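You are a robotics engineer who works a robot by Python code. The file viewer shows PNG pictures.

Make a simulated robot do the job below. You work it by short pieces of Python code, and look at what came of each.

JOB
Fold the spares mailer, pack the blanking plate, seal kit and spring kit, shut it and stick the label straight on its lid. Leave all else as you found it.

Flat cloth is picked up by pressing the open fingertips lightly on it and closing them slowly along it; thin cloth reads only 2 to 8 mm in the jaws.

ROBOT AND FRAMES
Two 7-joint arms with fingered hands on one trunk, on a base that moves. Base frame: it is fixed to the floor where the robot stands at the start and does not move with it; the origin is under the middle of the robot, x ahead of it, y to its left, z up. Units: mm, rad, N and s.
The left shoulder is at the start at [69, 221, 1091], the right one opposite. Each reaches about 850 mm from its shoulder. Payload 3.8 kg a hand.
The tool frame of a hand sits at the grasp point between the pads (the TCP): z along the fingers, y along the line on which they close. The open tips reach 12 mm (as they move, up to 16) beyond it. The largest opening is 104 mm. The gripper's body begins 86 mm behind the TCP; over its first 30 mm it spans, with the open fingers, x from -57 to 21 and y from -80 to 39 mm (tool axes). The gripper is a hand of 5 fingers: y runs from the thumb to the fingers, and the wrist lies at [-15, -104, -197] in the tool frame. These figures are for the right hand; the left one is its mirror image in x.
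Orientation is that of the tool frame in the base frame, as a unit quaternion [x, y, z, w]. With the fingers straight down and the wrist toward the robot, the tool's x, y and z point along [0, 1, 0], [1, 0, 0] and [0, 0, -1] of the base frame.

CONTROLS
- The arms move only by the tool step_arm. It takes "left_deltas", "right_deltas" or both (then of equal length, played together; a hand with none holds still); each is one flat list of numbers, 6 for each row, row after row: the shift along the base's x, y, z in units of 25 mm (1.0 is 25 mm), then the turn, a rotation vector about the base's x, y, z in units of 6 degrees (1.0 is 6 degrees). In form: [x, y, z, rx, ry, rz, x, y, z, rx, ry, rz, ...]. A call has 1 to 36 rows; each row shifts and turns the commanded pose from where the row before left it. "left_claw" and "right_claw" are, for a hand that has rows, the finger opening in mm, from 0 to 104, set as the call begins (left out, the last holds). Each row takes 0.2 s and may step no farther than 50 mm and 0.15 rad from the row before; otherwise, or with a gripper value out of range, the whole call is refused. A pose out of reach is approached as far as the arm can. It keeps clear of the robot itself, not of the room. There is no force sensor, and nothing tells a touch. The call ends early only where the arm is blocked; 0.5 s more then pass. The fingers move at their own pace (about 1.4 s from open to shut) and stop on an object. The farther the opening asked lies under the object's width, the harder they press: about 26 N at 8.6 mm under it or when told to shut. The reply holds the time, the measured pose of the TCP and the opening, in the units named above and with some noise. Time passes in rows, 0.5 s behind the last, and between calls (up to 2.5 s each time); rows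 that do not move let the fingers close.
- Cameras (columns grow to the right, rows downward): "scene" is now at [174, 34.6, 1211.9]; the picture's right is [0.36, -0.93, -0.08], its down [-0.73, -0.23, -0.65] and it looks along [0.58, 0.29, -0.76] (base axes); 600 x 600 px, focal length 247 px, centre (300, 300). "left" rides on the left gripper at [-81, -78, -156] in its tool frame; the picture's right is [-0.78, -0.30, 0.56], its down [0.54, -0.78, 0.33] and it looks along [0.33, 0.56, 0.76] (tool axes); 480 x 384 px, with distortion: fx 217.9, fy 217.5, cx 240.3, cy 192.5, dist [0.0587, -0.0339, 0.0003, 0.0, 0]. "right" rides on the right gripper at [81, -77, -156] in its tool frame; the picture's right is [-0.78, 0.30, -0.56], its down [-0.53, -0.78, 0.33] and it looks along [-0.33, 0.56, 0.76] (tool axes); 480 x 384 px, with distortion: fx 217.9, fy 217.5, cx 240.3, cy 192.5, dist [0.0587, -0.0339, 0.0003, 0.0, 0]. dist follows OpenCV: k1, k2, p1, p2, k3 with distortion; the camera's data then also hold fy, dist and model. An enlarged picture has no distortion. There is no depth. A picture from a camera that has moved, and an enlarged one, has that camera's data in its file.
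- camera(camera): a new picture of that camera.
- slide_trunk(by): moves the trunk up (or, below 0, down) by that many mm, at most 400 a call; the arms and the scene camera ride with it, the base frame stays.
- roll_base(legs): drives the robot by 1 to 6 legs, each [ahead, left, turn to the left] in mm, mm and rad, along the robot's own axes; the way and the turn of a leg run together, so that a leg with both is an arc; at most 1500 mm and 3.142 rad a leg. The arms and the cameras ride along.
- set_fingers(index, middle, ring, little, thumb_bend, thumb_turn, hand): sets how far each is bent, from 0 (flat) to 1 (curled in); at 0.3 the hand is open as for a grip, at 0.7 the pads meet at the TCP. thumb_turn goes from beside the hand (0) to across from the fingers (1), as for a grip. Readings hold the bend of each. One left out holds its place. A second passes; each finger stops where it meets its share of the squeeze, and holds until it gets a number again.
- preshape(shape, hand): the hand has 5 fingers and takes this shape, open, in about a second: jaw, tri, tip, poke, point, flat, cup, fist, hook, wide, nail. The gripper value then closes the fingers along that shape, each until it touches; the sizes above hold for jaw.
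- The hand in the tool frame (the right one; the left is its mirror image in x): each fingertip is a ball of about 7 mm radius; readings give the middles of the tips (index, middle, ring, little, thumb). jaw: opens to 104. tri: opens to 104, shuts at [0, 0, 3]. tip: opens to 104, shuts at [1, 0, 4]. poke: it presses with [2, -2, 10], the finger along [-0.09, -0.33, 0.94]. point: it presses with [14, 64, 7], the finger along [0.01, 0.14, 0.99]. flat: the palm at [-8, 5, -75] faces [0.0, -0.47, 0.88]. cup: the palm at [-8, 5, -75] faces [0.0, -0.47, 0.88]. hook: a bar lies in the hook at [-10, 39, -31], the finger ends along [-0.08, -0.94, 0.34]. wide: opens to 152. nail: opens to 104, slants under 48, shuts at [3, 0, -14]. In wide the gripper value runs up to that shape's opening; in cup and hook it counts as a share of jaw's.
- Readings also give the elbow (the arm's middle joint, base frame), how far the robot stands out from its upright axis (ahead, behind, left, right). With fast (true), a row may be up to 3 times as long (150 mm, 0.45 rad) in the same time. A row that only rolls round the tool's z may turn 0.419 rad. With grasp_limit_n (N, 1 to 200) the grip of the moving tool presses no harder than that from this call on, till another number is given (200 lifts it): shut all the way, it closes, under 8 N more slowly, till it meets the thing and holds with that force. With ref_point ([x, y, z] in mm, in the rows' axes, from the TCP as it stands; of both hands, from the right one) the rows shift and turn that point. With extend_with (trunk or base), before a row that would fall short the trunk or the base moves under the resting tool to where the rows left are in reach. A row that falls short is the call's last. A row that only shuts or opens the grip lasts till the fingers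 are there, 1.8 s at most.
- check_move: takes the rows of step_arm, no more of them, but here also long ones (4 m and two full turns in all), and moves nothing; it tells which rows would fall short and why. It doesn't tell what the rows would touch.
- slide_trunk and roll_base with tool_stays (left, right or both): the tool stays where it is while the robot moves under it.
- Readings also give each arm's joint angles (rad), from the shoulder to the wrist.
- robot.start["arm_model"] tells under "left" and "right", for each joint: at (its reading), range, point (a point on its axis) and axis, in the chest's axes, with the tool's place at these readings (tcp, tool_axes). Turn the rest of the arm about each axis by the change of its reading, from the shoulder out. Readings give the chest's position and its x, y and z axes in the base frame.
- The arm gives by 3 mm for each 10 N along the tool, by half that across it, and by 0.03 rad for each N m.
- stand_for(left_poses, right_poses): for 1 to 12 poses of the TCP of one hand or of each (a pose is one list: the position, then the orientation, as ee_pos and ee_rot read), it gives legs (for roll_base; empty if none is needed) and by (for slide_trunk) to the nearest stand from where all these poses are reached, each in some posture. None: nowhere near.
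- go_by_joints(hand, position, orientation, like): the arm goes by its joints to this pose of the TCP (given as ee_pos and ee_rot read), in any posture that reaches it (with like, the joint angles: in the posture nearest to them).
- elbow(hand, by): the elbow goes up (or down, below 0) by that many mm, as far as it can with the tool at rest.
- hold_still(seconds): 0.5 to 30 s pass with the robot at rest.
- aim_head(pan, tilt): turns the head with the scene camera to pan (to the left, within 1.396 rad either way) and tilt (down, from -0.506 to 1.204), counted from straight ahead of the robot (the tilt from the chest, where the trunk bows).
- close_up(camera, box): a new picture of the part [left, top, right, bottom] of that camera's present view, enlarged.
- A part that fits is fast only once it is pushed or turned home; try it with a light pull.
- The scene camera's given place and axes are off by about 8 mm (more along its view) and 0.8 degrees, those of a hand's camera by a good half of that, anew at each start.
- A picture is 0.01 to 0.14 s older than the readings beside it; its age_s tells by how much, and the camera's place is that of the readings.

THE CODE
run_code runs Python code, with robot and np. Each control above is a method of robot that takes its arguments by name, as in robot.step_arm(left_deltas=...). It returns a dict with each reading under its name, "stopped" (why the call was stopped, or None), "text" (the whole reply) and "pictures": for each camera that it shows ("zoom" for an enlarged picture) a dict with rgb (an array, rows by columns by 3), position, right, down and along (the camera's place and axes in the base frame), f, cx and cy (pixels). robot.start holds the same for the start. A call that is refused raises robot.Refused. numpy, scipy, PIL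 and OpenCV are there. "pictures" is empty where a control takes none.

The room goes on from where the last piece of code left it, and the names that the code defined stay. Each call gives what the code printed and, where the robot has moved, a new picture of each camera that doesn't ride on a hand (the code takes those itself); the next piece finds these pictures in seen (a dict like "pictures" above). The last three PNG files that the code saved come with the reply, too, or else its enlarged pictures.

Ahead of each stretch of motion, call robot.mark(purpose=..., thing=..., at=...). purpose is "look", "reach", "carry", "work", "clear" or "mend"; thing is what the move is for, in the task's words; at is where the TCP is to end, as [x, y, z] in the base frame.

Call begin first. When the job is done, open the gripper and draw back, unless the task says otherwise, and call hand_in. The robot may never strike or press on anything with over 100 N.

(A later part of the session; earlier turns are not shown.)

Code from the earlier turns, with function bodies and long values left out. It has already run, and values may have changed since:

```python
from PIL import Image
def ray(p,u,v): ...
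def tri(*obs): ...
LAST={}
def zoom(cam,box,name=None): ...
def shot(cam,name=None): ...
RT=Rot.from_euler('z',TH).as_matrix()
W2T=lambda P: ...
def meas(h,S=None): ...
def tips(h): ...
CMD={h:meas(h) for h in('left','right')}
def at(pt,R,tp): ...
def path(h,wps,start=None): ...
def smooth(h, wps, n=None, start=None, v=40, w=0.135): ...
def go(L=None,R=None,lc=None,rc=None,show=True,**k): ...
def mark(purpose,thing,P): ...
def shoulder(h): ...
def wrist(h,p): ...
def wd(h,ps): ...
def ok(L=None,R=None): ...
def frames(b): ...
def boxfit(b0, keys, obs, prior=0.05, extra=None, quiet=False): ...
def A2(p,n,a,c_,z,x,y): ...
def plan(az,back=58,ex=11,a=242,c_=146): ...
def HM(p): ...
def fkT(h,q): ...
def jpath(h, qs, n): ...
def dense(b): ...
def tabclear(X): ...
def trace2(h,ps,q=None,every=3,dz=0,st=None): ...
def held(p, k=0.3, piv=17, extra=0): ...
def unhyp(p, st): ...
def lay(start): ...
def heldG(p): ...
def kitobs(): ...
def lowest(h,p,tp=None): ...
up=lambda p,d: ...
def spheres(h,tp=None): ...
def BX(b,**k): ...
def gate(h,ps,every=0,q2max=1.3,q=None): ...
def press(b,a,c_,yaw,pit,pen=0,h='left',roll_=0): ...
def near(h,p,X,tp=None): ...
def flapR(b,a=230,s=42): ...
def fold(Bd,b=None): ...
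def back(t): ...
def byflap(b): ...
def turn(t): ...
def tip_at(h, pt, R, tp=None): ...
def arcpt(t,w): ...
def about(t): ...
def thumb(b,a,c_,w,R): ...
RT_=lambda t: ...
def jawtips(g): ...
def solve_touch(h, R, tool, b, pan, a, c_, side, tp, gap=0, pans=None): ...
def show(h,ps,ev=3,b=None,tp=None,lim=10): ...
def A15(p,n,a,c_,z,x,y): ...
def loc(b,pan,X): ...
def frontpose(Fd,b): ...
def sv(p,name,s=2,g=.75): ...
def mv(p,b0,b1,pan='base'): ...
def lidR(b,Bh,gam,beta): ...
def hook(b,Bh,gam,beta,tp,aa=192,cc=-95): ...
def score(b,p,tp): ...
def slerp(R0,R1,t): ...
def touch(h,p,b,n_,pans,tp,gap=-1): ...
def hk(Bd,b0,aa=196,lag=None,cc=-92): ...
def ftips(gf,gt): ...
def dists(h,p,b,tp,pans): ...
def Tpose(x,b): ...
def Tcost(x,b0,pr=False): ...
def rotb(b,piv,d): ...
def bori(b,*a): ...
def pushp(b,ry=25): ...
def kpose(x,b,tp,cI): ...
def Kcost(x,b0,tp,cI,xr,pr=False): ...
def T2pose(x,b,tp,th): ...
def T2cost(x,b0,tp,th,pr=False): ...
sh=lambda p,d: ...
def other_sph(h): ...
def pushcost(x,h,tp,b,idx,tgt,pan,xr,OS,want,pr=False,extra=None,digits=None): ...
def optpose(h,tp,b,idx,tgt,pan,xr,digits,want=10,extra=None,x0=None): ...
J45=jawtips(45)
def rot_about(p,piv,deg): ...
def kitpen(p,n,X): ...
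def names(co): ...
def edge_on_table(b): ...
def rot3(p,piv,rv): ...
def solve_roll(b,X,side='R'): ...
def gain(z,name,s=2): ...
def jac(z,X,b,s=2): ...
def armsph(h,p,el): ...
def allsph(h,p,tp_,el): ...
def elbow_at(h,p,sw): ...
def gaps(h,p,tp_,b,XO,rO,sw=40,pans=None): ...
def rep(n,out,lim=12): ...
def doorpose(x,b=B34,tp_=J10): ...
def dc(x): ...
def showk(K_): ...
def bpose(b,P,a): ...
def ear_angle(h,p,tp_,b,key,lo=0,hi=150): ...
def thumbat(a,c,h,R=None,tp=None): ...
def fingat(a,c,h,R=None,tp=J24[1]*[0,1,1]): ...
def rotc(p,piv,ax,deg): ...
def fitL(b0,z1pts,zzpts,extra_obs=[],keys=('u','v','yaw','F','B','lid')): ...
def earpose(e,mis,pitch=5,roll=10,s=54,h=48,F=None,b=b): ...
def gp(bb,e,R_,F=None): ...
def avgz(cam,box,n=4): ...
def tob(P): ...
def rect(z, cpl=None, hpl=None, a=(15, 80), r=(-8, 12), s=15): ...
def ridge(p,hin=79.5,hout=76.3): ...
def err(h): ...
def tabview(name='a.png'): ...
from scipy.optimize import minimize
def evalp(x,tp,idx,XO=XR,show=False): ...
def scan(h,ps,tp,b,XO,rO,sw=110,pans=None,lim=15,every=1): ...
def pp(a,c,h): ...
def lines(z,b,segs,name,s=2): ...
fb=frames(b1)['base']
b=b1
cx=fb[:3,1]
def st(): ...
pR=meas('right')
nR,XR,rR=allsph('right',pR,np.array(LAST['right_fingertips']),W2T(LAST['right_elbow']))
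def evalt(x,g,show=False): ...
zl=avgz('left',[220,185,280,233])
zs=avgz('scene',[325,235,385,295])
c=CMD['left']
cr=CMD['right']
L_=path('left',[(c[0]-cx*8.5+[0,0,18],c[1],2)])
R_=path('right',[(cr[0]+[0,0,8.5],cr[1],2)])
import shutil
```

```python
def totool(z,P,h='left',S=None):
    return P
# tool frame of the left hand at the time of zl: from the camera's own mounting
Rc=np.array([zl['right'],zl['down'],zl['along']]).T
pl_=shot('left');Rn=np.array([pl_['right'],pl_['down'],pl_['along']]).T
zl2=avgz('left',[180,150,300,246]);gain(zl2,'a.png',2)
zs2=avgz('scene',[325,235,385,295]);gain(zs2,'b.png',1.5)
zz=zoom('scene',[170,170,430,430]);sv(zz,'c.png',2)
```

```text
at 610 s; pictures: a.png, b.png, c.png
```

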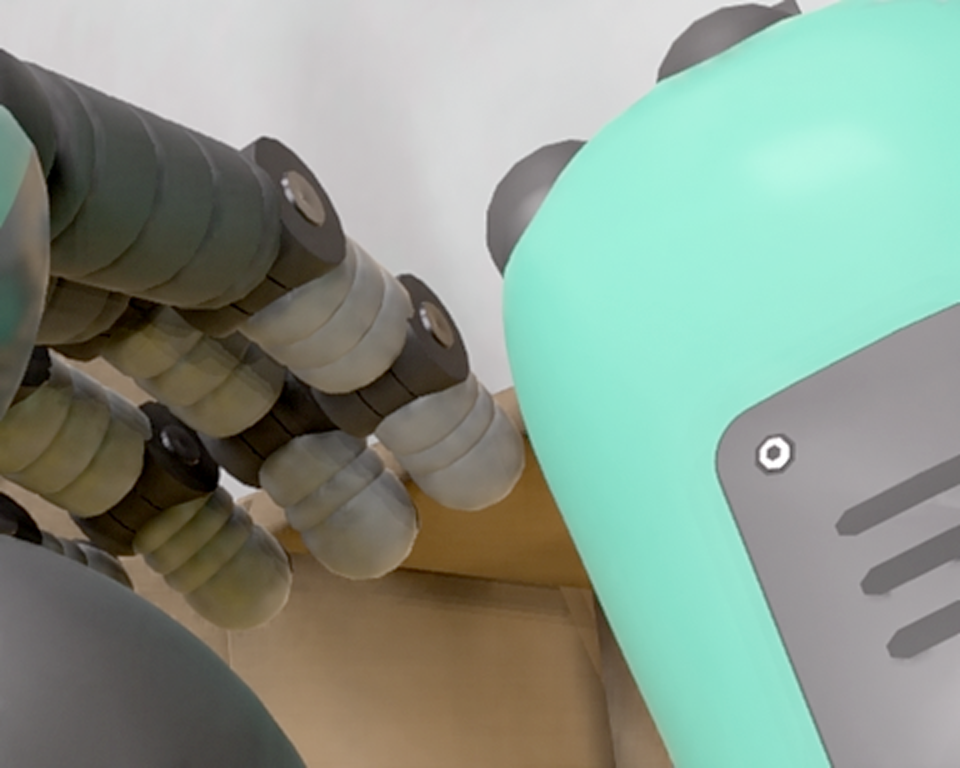

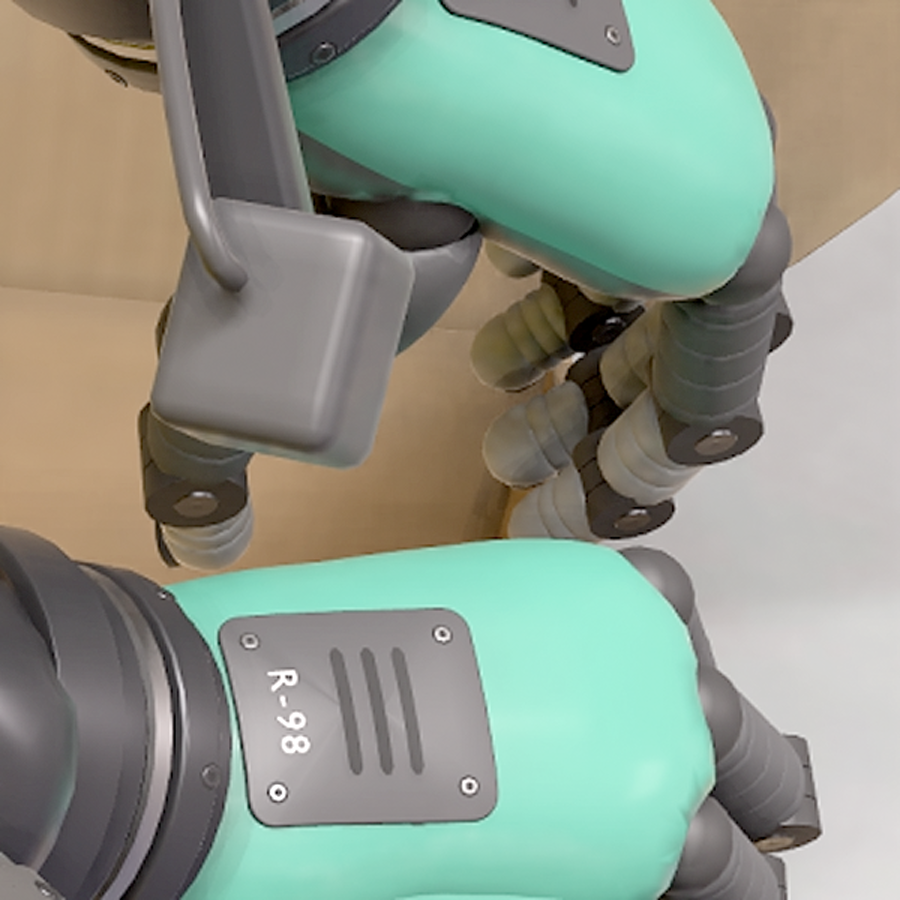

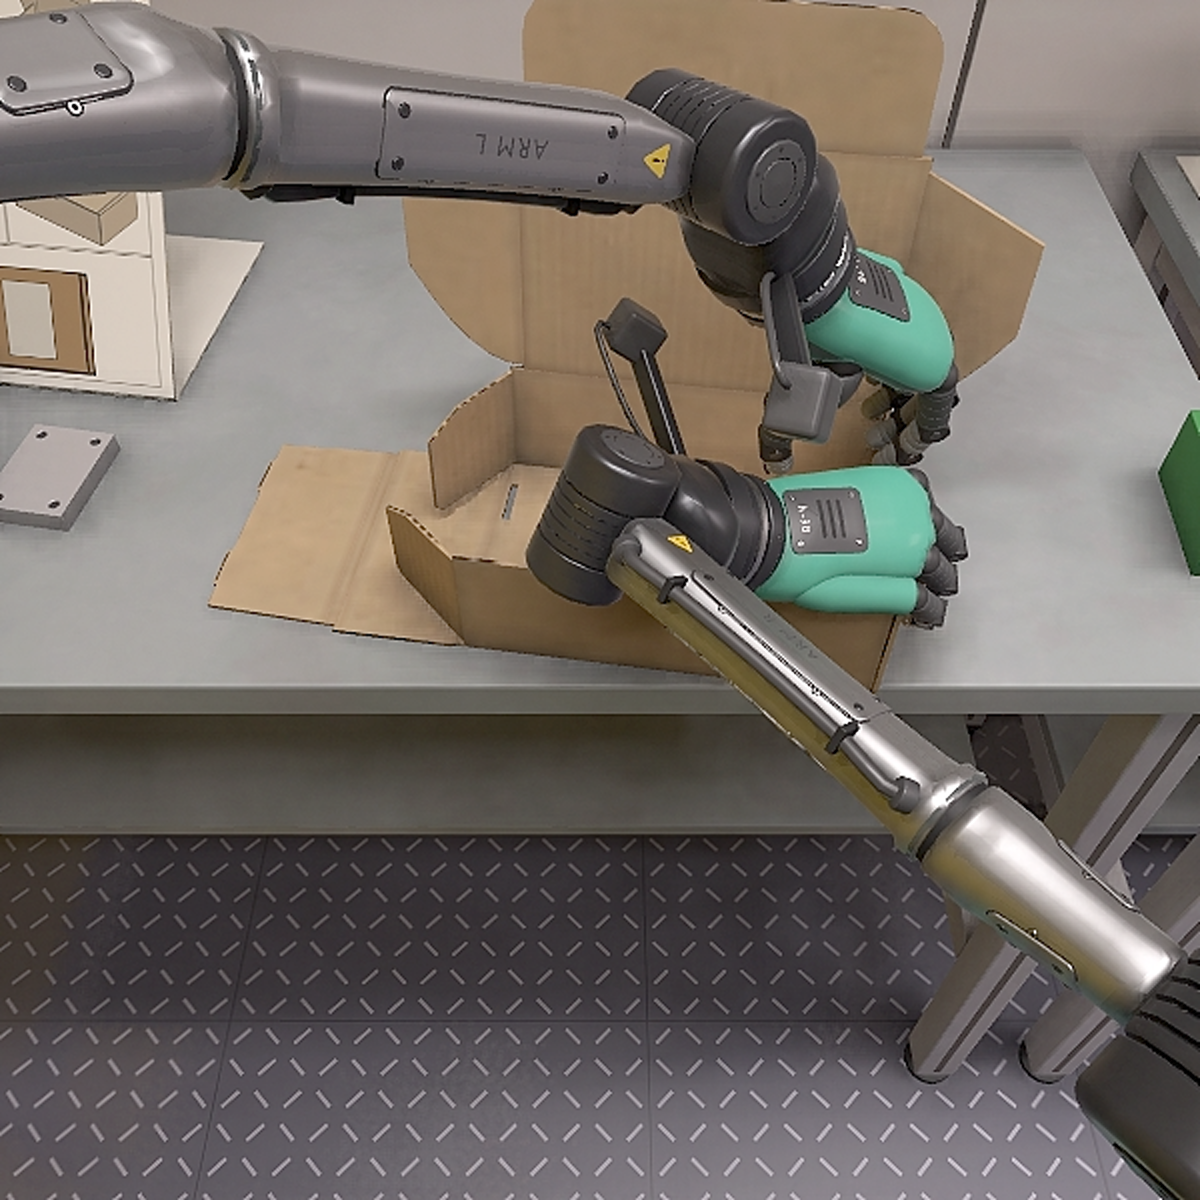

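```python
pL=meas('left')
for nm,l,s in(('PIP',(302,198),(716,441)),('DIP',(436,324),(632,518)),('ball',(470,458),(545,530))):
    X,e=tri((zl2,l[0]/2,l[1]/2),(zs2,s[0]/1.5,s[1]/1.5));X=W2T(X);print(nm,((X-pL[0])@pL[1]).round(1),e)
for nm,s,x in(('thumbIP',(195,502),-9),('thumbball',(210,538),0),('nailtip',(168,562),-4),('PIP',(716,441),-17),('DIP',(632,518),-14.5)):
    o_,d_=ray(zs2,s[0]/1.5,s[1]/1.5);o_=(W2T(o_)-pL[0])@pL[1];d_=(RT.T@d_)@pL[1];t=(x-o_[0])/d_[0];print(nm,(o_+t*d_).round(1))
o=[]
A2(zz,'oL',-77,194.5,0,333,631);A2(zz,'iL',-70,274,0,209,606);A2(zz,'iL',70,274,0,282,445);A2(zz,'F',-79,115.5,0,462,642);A2(zz,'F',-149,115.5,0,455,558)
A2(zz,'eFL',-133,186.5,0,388,508);A2(zz,'eBL',133,186.5,0,429,441);A2(zz,'eBL',79,183,0,441,510);A2(zz,'B',149,115.5,0,511,367)
A2(zz,'dR',268,-173.5,0,1045,245);A2(zz,'lid',299,-107.5,0,932,158);A2(zz,'oR',-77,-119,0,874,692)
b1=boxfit(BX(b,B=82),['u','v','yaw','F','B','lid','dR','eFL','eBL','roll'],o)
```

```text
PIP [-19.3  39.3 -38.3] [0.2, 0.2]
DIP [-17.7  34.1 -14.7] [0.3, 0.3]
ball [-8.5 27.1  1.4] [0.5, 0.5]
thumbIP [ -9.  -39.6 -16.7]
thumbball [  0.  -28.5   9.2]
nailtip [ -4.  -36.9   9.2]
PIP [-17.   41.4 -34.3]
DIP [-14.5  36.9  -9.1]
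{'u': -25.4, 'v': -12.9, 'yaw': -8.0, 'F': 92.2, 'B': 83.5, 'lid': 0.6, 'dR': 18.7, 'eFL': 42.9, 'eBL': 57.7, 'roll': 0.1}
res [0.3 0.8 0.4 1.8 0.2 0.6 0.3 0.8 0.9 0.1 0.5 1. ]
at 610 s; pictures: none, as the robot has not moved
```

```python
b=b1;fb=frames(b)['base'];Mi=np.linalg.inv(fb);cx=fb[:3,1];ax_=fb[:3,0]
pR=meas('right');nR,XR,rR=allsph('right',pR,np.array(LAST['right_fingertips']),W2T(LAST['right_elbow']))
s=minimize(evalt,[27,-94,-7,24],args=(45,),method='Nelder-Mead',options=dict(maxfev=200,initial_simplex=np.array([27,-94,-7,24])+np.r_[np.zeros((1,4)),np.eye(4)*5]))
print(s.x.round(),evalt(s.x,45,show=True)[1:])
aT=s.x[0];Rt_=bori(b,*s.x[1:]);tt=np.array([-.3,-31.1,2.7])
def pt_(a,c,h): return at((fb@np.r_[a,c,h,1])[:3],Rt_,tt)
eL=np.array([1.5,-1,3.8]);pm=meas('left');g1=pt_(aT,-113,94)
W=[(pm[0]+[1,-4,13],pm[1]),((pm[0]+g1[0])/2+[4,0,12],slerp(pm[1],Rt_,.5)),g1]
L_=smooth('left',[(w[0]-eL,w[1]) for w in W],v=20,w=.09)
scan('left',[(p[0]+eL,p[1]) for p in L_],J45,b,XR,rR,pans=['lid','dR','B','tuck','sR'],lim=20)
ok(L_,None);gate('left',L_)
```

```text
[ 25. -89.  -1.  20.] ({'dR': ('littletip', 11.5), 'other': ('thumb', 11.7)}, np.float64(605.0))
0 [ 16. -85. 108.] [-80.  -3.  14.] 574.0 {'dR': ('little', 16.4), 'sR': ('indextip', 14.6), 'other': ('index', 18.9)}
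1 [ 20. -98. 108.] [-85.  -2.  15.] 581.0 {'dR': ('little', 10.8), 'sR': ('indextip', 18.0), 'other': ('indextip', 18.0)}
2 [  23. -113.  108.] [-89.  -2.  17.] 589.0 {'dR': ('little', 5.6), 'other': ('indextip', 18.3)}
3 [  25. -128.  104.] [-93.  -1.  18.] 596.0 {'dR': ('little', 1.6)}
4 [  25. -144.   96.] [-97.  -1.  20.] 603.0 {'dR': ('littletip', 7.4), 'sR': ('thumbtip', 6.9), 'other': ('thumb', 16.4)}
check 5 rows: every row is in reach
left fingertips at the last pose, as now bent (base frame): [[700.0, -224.0, 941.0], [715.0, -221.0, 947.0], [730.0, -219.0, 956.0], [739.0, -219.0, 972.0], [693.0, -164.0, 944.0]]
left end q [ 148.  -17. -186.   71. -105.   67.  197.] bad []
at 610 s; pictures: scene
```

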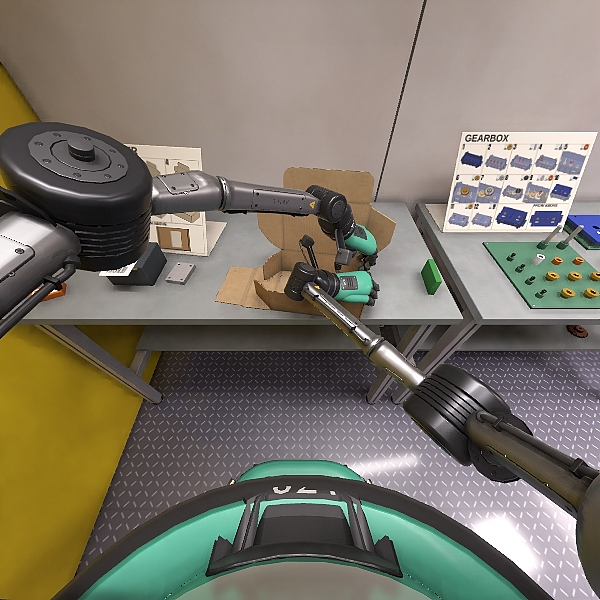

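```python
cr=CMD['right'];R_=[cr,cr,cr,(cr[0]-[0,0,2],cr[1]),(cr[0]-[0,0,4],cr[1])]
mark('reach','mailer: top of the right wall',pt_(aT,-113,86)[0])
go(L_,R_,rc=0,show=False)
def st(hand=True):
    err('left');err('right');print(LAST['left_bend'],LAST['left_fingertips'][4],'Lthumb',tob(tips('left')).round(1)[4]);print(tob(tips('right')).round(1)[[0,1,4]])
    z1=avgz('right',[165,190,245,254],3);Image.fromarray(rect(z1,hpl=1.35,r=(-128,-100))[::-1]).save('a.png')
    zr=zoom('right',[160,120,310,240]);gain(zr,'c.png',2);return zr
zr=st()
zl=avgz('left',[205,215,305,295]);lines(zl,b,[((0,-120.4,76),(77,-120.4,76)),((0,-111.5,79),(73,-111.5,79)),((aT,-113,79),(aT,-113,100))],'b.png')
```

```text
left TCP [ -19.5 -161.5   97.2] ypr [-97.2  -0.4  19.9] err [ 2.8 -3.1  3.5] rot err (u,v,w) [-0.4 -0.2 -0.3] w 44.7
right TCP [ -40.1 -128.4   28.5] ypr [-92.1  19.4  24.3] err [ 2.9 -2.  -0.6] rot err (u,v,w) [-1.1  0.2 -0.8] w 6.2
[0.53, 0.53, 0.53, 0.53, 0.53, 1.0] [-0.3, -31.1, 2.7] Lthumb [  26.8 -114.9   93.5]
[[   9.  -124.8   28.4]
 [  -6.5 -125.8   22. ]
 [   2.2 -105.9   21.6]]
at 612 s; pictures: scene, a.png, c.png, b.png
```

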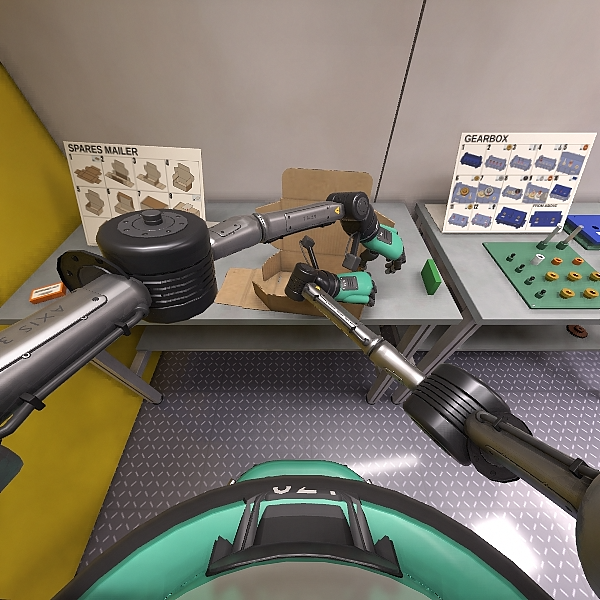

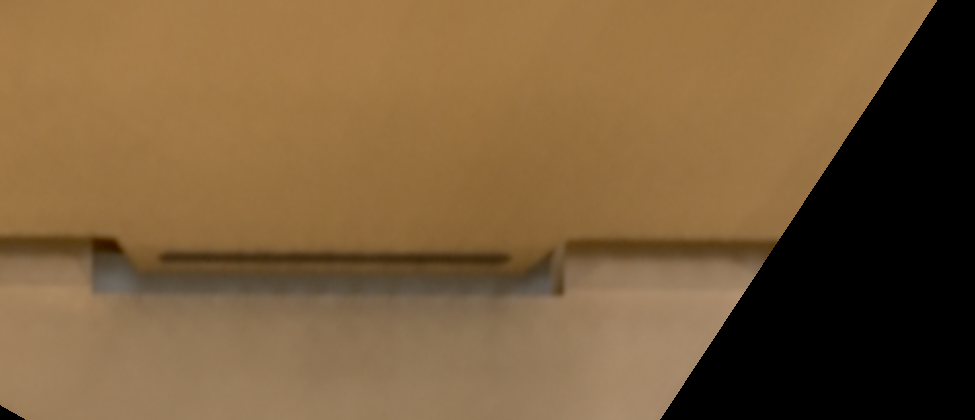

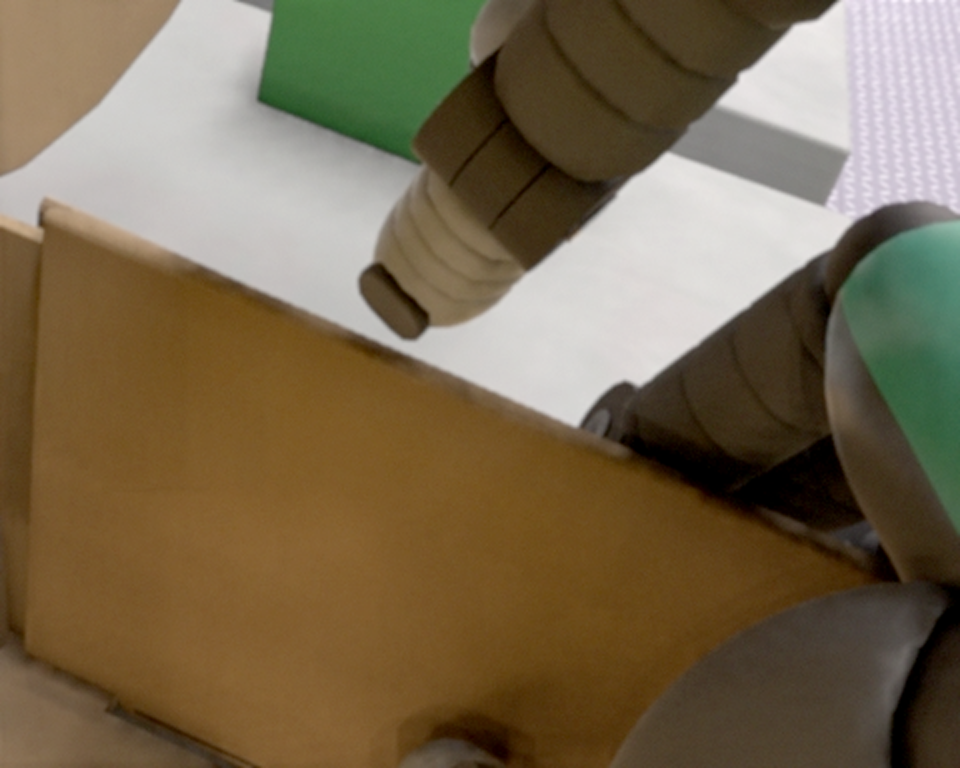

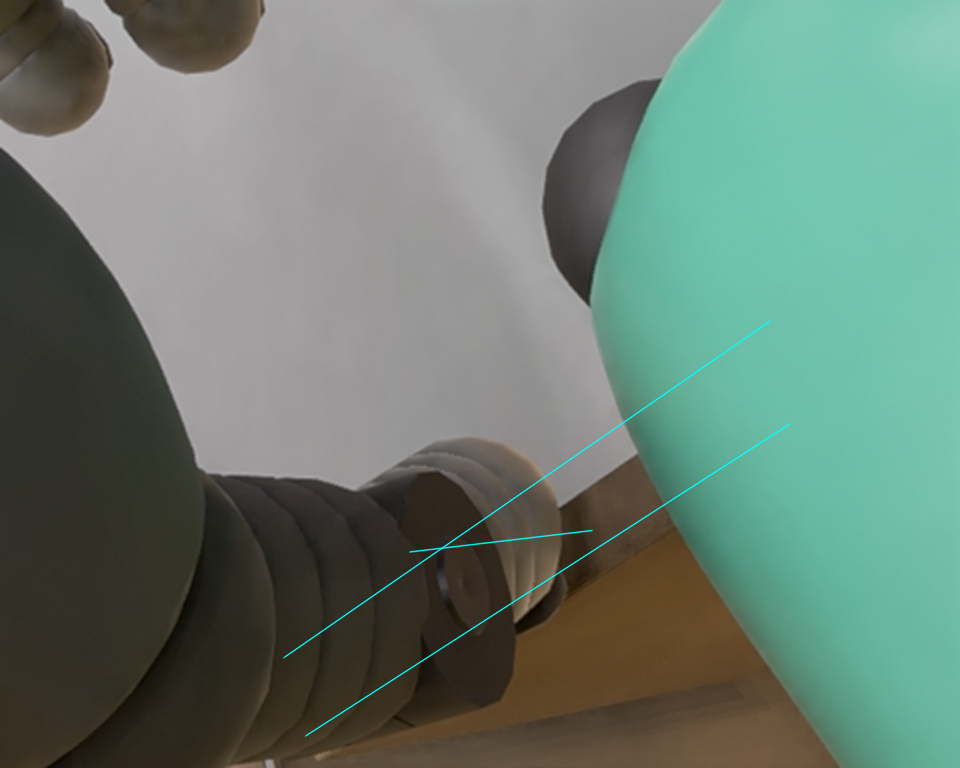

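```python
c=CMD['left']
L_=path('left',[(c[0]+cx*5+[0,0,-2],c[1],1),(c[0]+cx*5+[0,0,-7],c[1],2),(c[0]+cx*8+[0,0,-20],c[1],3)])
mark('work','mailer: press the right wall top down',pt_(aT,-111,84)[0])
go(L_,None,show=False)
zr=st()
zl=avgz('left',[205,215,305,295]);gain(zl,'b.png')
```

```text
left TCP [ -17.8 -152.    76.8] ypr [-97.2  -0.5  20.2] err [ 3.3 -1.6  3.1] rot err (u,v,w) [-0.3 -0.4 -0.2] w 45.6
right TCP [ -40.3 -128.6   28.4] ypr [-92.1  19.5  24.4] err [ 2.6 -2.2 -0.7] rot err (u,v,w) [-1.1  0.1 -0.8] w 5.2
[0.53, 0.53, 0.53, 0.53, 0.51, 1.0] [0.0, -33.5, 3.4] Lthumb [  27.6 -103.    72.6]
[[   9.9 -124.6   28.3]
 [  -5.  -125.1   21.9]
 [   1.9 -106.1   21.5]]
at 614 s; pictures: scene, a.png, c.png, b.png
```

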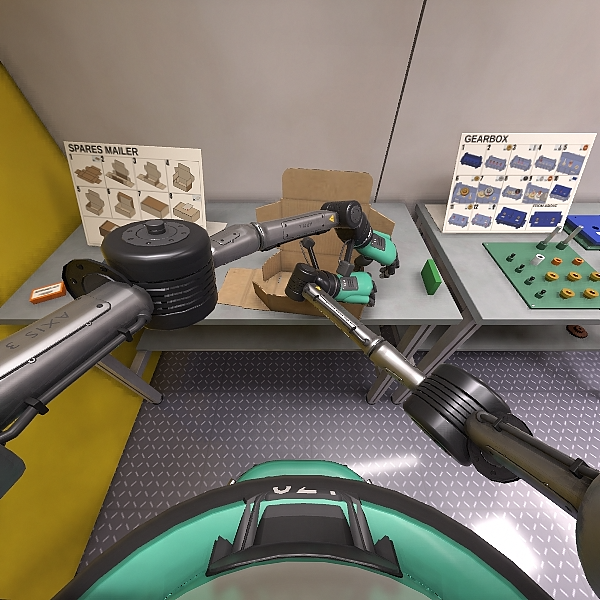

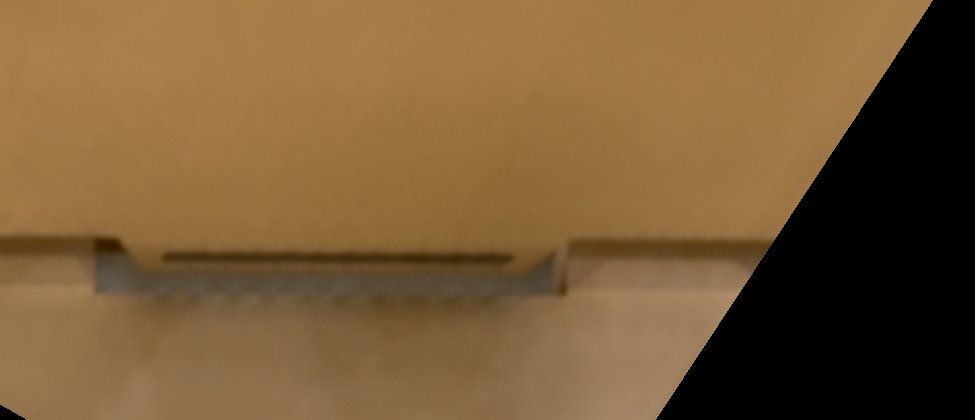

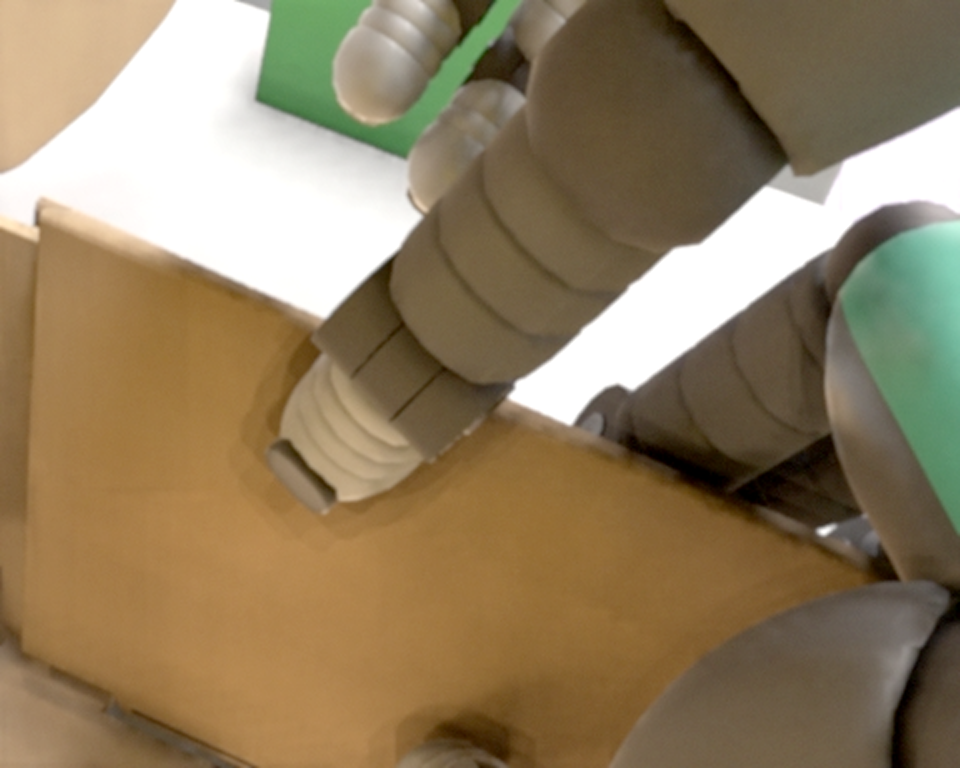

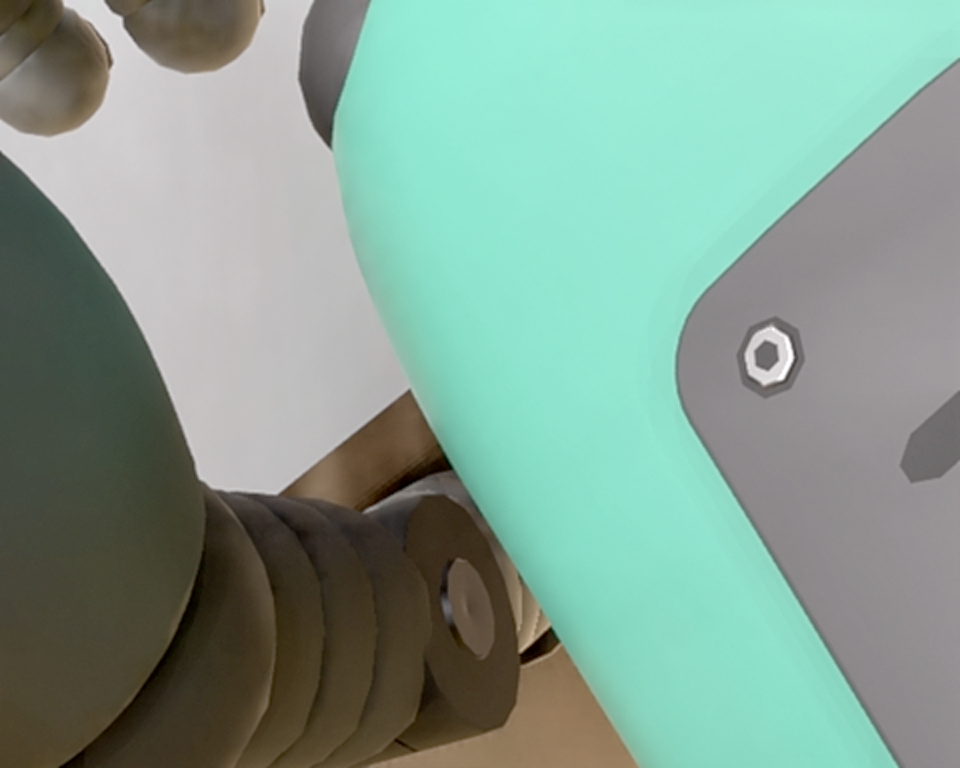

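```python
c=CMD['left']
L_=path('left',[(c[0]+cx*3+[0,0,6],c[1],1),(c[0]+cx*1+[0,0,18],c[1],1),(c[0]-cx*6.5+[0,0,18.5],c[1],2)])
mark('mend','mailer: top of the right wall',pt_(aT,-113,90)[0])
go(L_,None,show=False)
zr=st()
zl=avgz('left',[205,215,305,295]);lines(zl,b,[((0,-118.3,76),(77,-118.3,76)),((0,-110.2,79),(73,-110.2,79)),((aT,-113,79),(aT,-113,100))],'b.png')
```

```text
left TCP [ -18.2 -158.6   96.1] ypr [-97.2  -0.5  20.1] err [ 3.9 -1.7  3.9] rot err (u,v,w) [-0.3 -0.3 -0.3] w 43.9
right TCP [ -40.3 -128.6   28.4] ypr [-92.1  19.5  24.4] err [ 2.6 -2.2 -0.7] rot err (u,v,w) [-1.1  0.1 -0.8] w 5.2
[0.53, 0.53, 0.53, 0.53, 0.53, 1.0] [-0.9, -30.0, 2.9] Lthumb [  27.2 -113.    92.1]
[[   9.9 -124.6   28.3]
 [  -5.  -125.1   21.9]
 [   1.9 -106.1   21.5]]
at 615 s; pictures: scene, a.png, c.png, b.png
```

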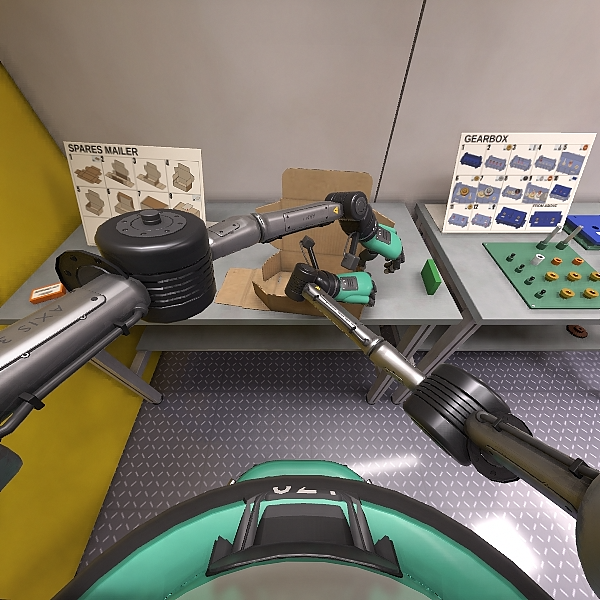

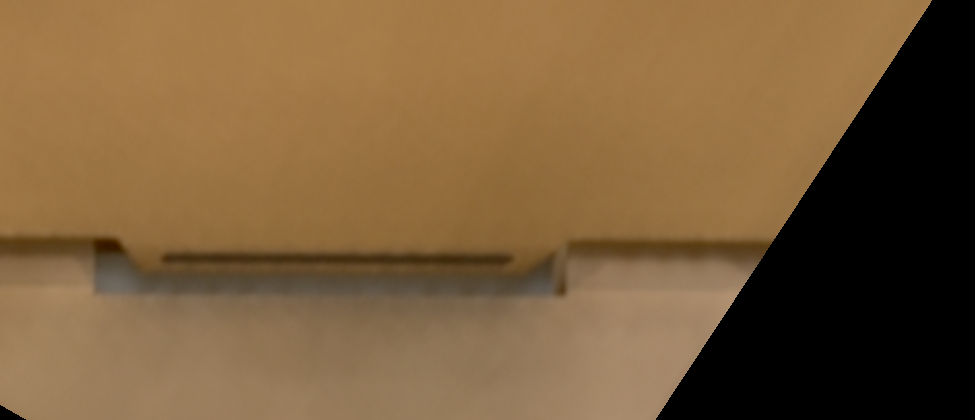

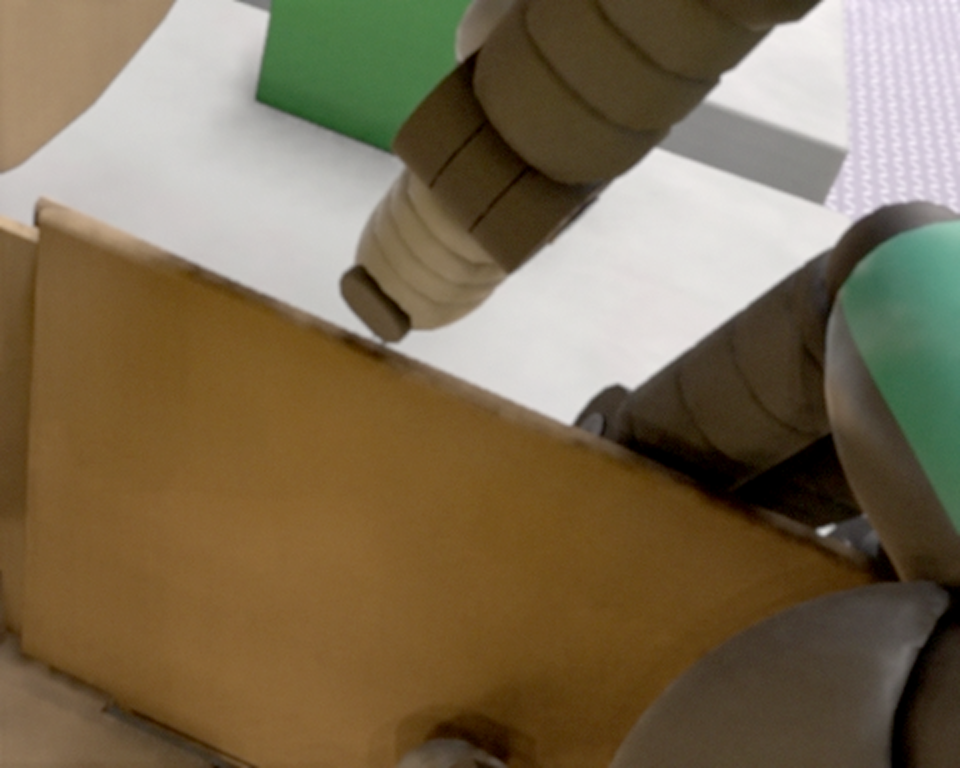

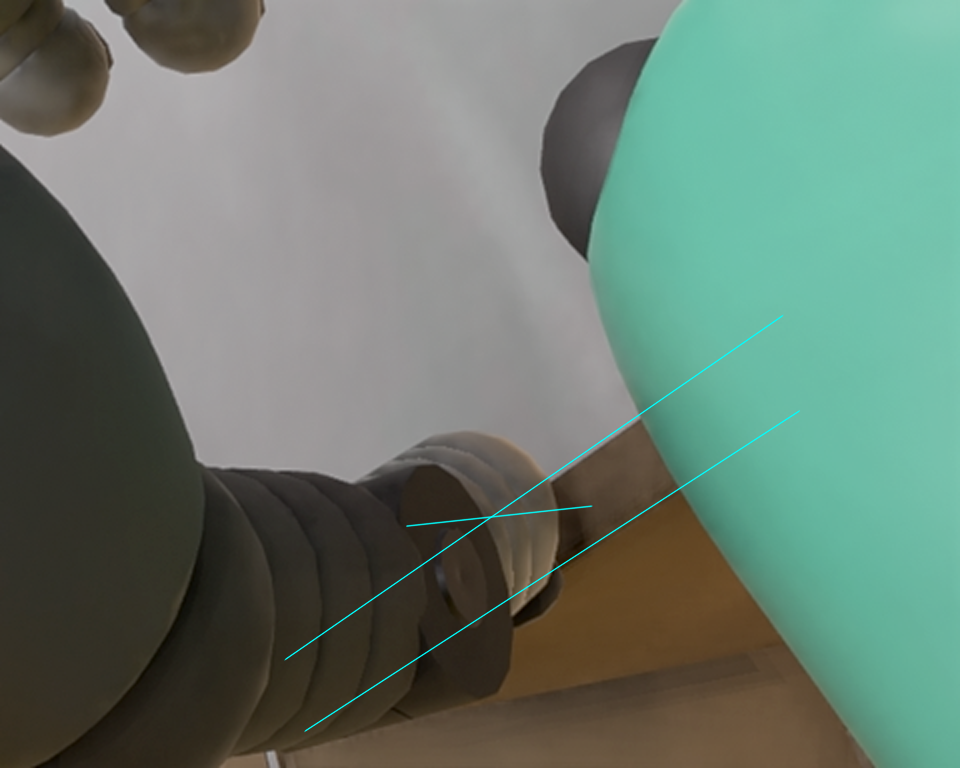

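```python
c=CMD['left']
L_=path('left',[(c[0]-cx*.7+[0,0,-6],c[1],2),(c[0]-cx*.7+[0,0,-17],c[1],3)])
mark('work','mailer: press the right wall top down',pt_(aT,-113,84)[0])
go(L_,None,show=False)
zr=st()
zl=avgz('left',[205,215,305,295]);gain(zl,'b.png')
```

```text
left TCP [ -20.6 -160.4   89.3] ypr [-96.6  -1.   20. ] err [ 1.6 -2.8 14.1] rot err (u,v,w) [ 0.2 -0.3  0.3] w 46.2
right TCP [ -40.6 -128.6   28.1] ypr [-92.2  19.6  24.7] err [ 2.3 -2.2 -1. ] rot err (u,v,w) [-1.3 -0.3 -0.8] w 5.2
[0.53, 0.53, 0.53, 0.53, 0.5, 1.0] [1.8, -31.9, 4.1] Lthumb [  27.7 -113.1   85.4]
[[   9.6 -124.6   28.1]
 [  -5.2 -125.2   21.6]
 [   1.7 -106.2   21.2]]
at 616 s; pictures: scene, a.png, c.png, b.png
```

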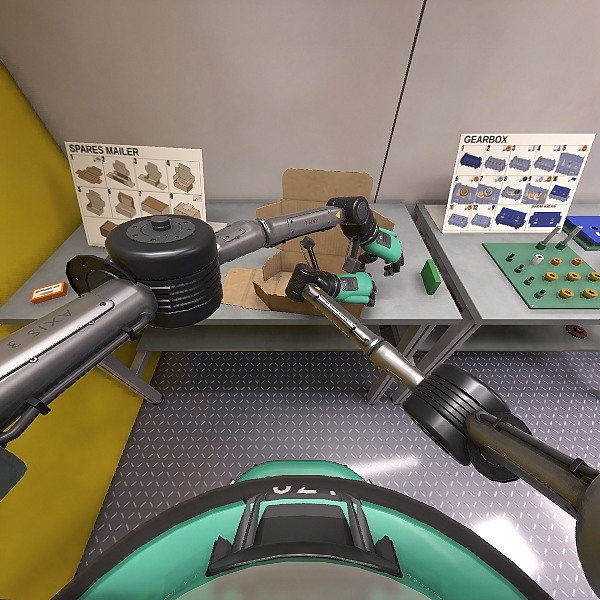

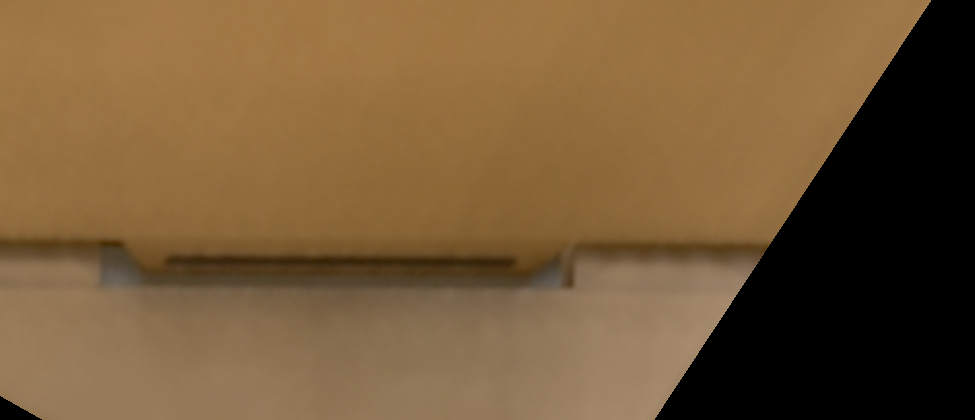

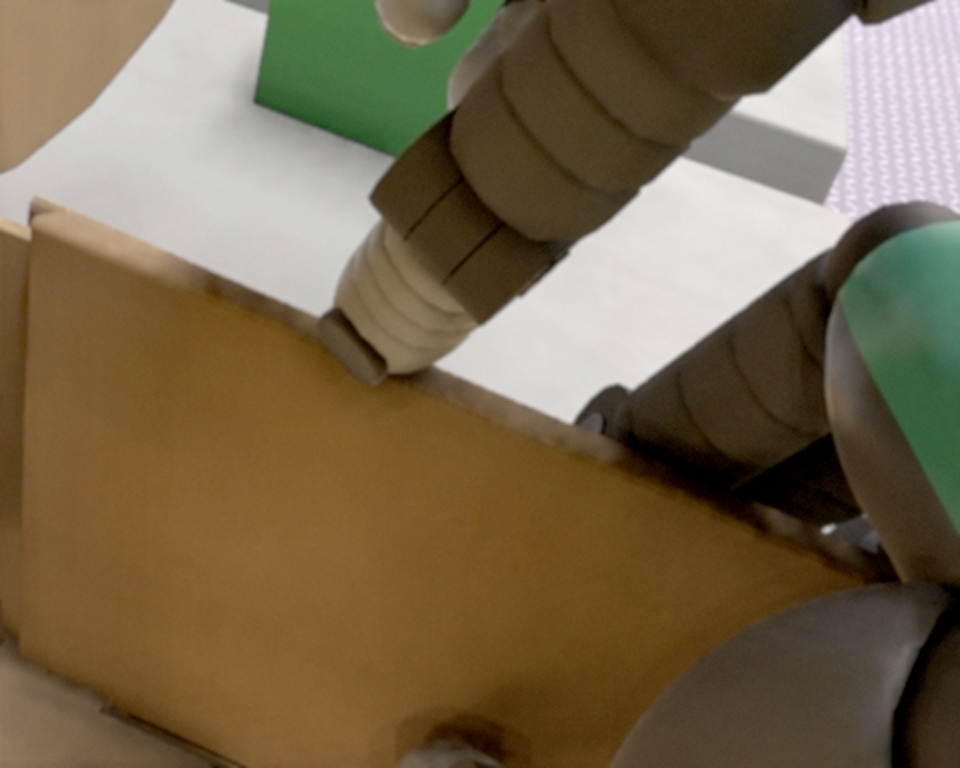

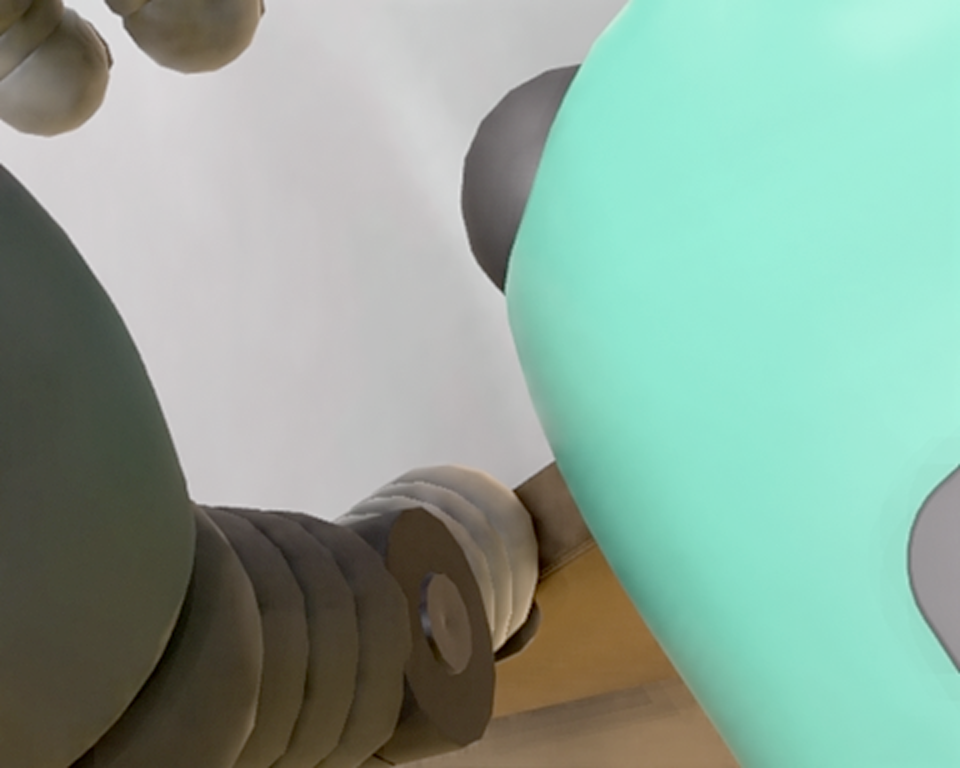

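```python
c=CMD['left']
L_=path('left',[(c[0]+[0,0,-8],c[1],3)])
go(L_,None,show=False)
zr=st()
zl=avgz('left',[205,215,305,295]);gain(zl,'b.png')
```

```text
left TCP [ -19.6 -161.4   86.9] ypr [-96.7  -1.6  20.6] err [ 2.5 -3.8 19.7] rot err (u,v,w) [ 0.8 -0.9  0.2] w 46.2
right TCP [ -40.7 -128.3   27.8] ypr [-92.2  19.6  24.9] err [ 2.3 -1.9 -1.3] rot err (u,v,w) [-1.3 -0.4 -0.7] w 4.5
[0.53, 0.53, 0.53, 0.53, 0.51, 1.0] [1.8, -31.9, 4.1] Lthumb [  28.8 -113.9   83.4]
[[   9.2 -123.3   27.5]
 [  -6.8 -125.4   20.3]
 [   2.5 -104.9   21.2]]
at 618 s; pictures: scene, a.png, c.png, b.png
```

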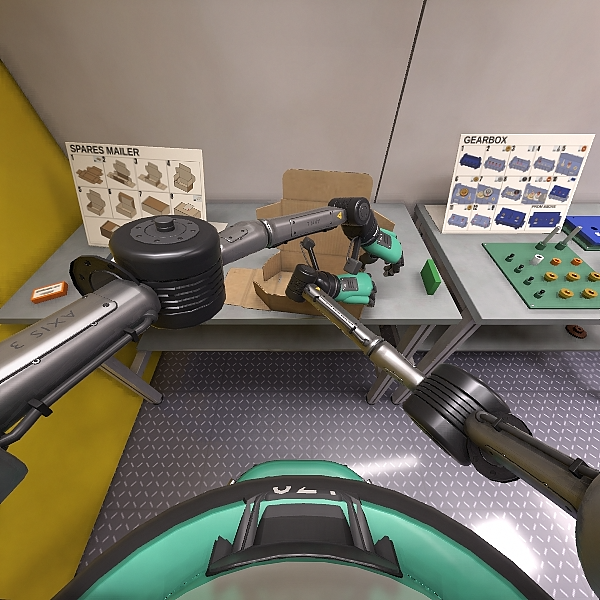

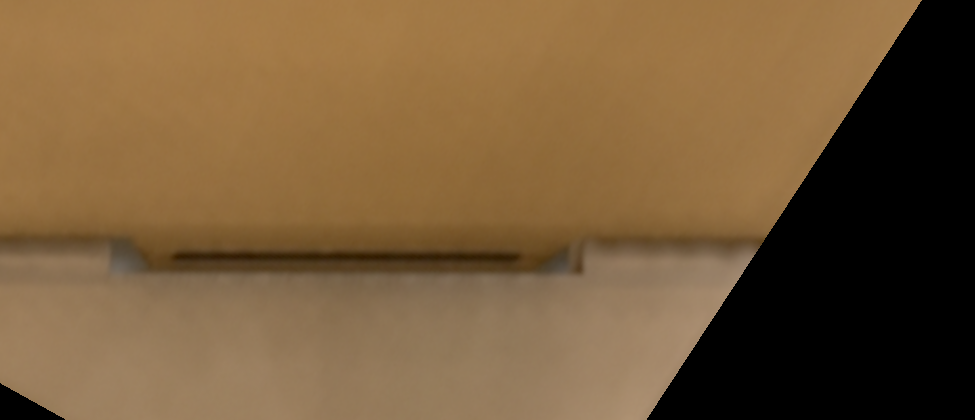

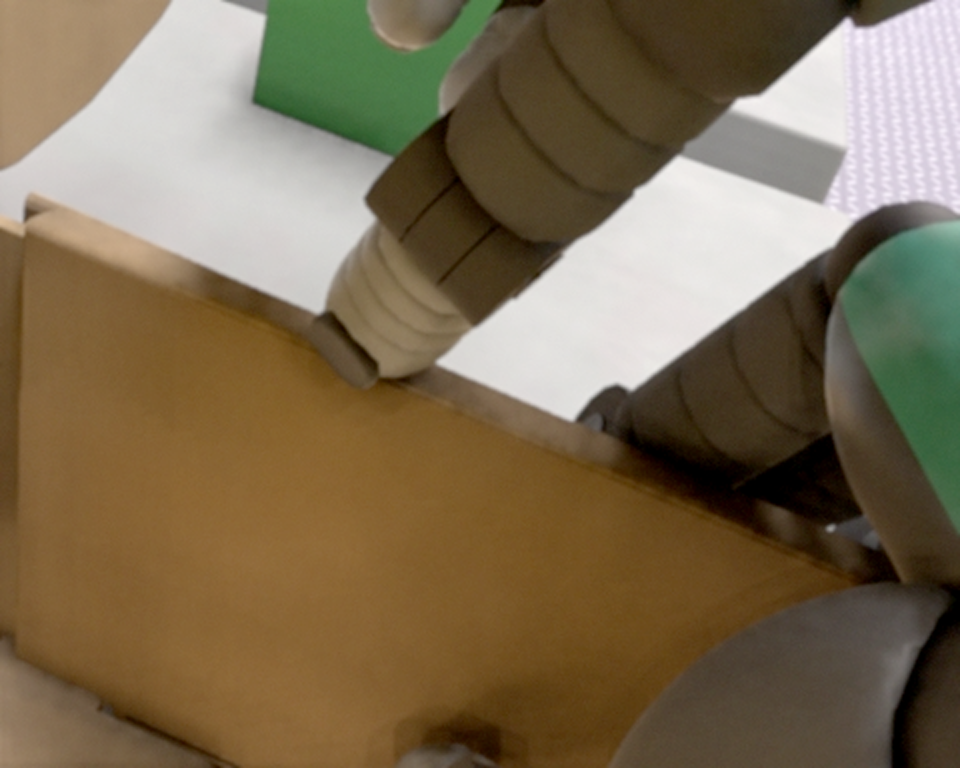

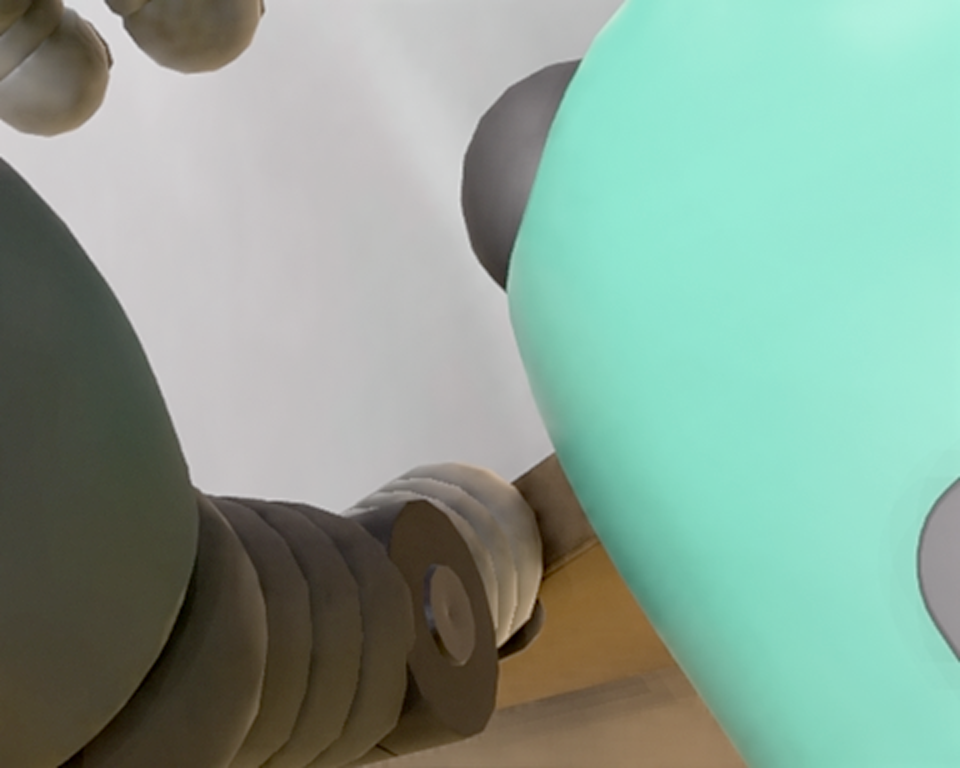

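```python
c=CMD['left'];cr=CMD['right']
L_=path('left',[(c[0]+[0,0,-1.5],c[1],3)]);R_=path('right',[(cr[0]+[0,0,-6],cr[1],3)])
go(L_,R_,show=False)
zr=st()
zb=avgz('right',[165,215,225,263],4);gain(zb,'b.png')
```

```text
left TCP [ -19.9 -159.    87.5] ypr [-96.6  -1.8  20.8] err [ 2.3 -1.4 21.8] rot err (u,v,w) [ 0.9 -1.2  0.3] w 45.4
right TCP [ -41.4 -127.9   26.5] ypr [-92.1  19.6  25. ] err [ 1.6 -1.5  3.4] rot err (u,v,w) [-1.3 -0.5 -0.6] w 4.6
[0.53, 0.53, 0.53, 0.53, 0.52, 1.0] [2.0, -30.5, 2.8] Lthumb [  27.9 -113.1   85.3]
[[   8.  -124.7   26.5]
 [  -7.5 -125.    19. ]
 [   2.2 -104.8   21.2]]
at 619 s; pictures: scene, a.png, c.png, b.png
```

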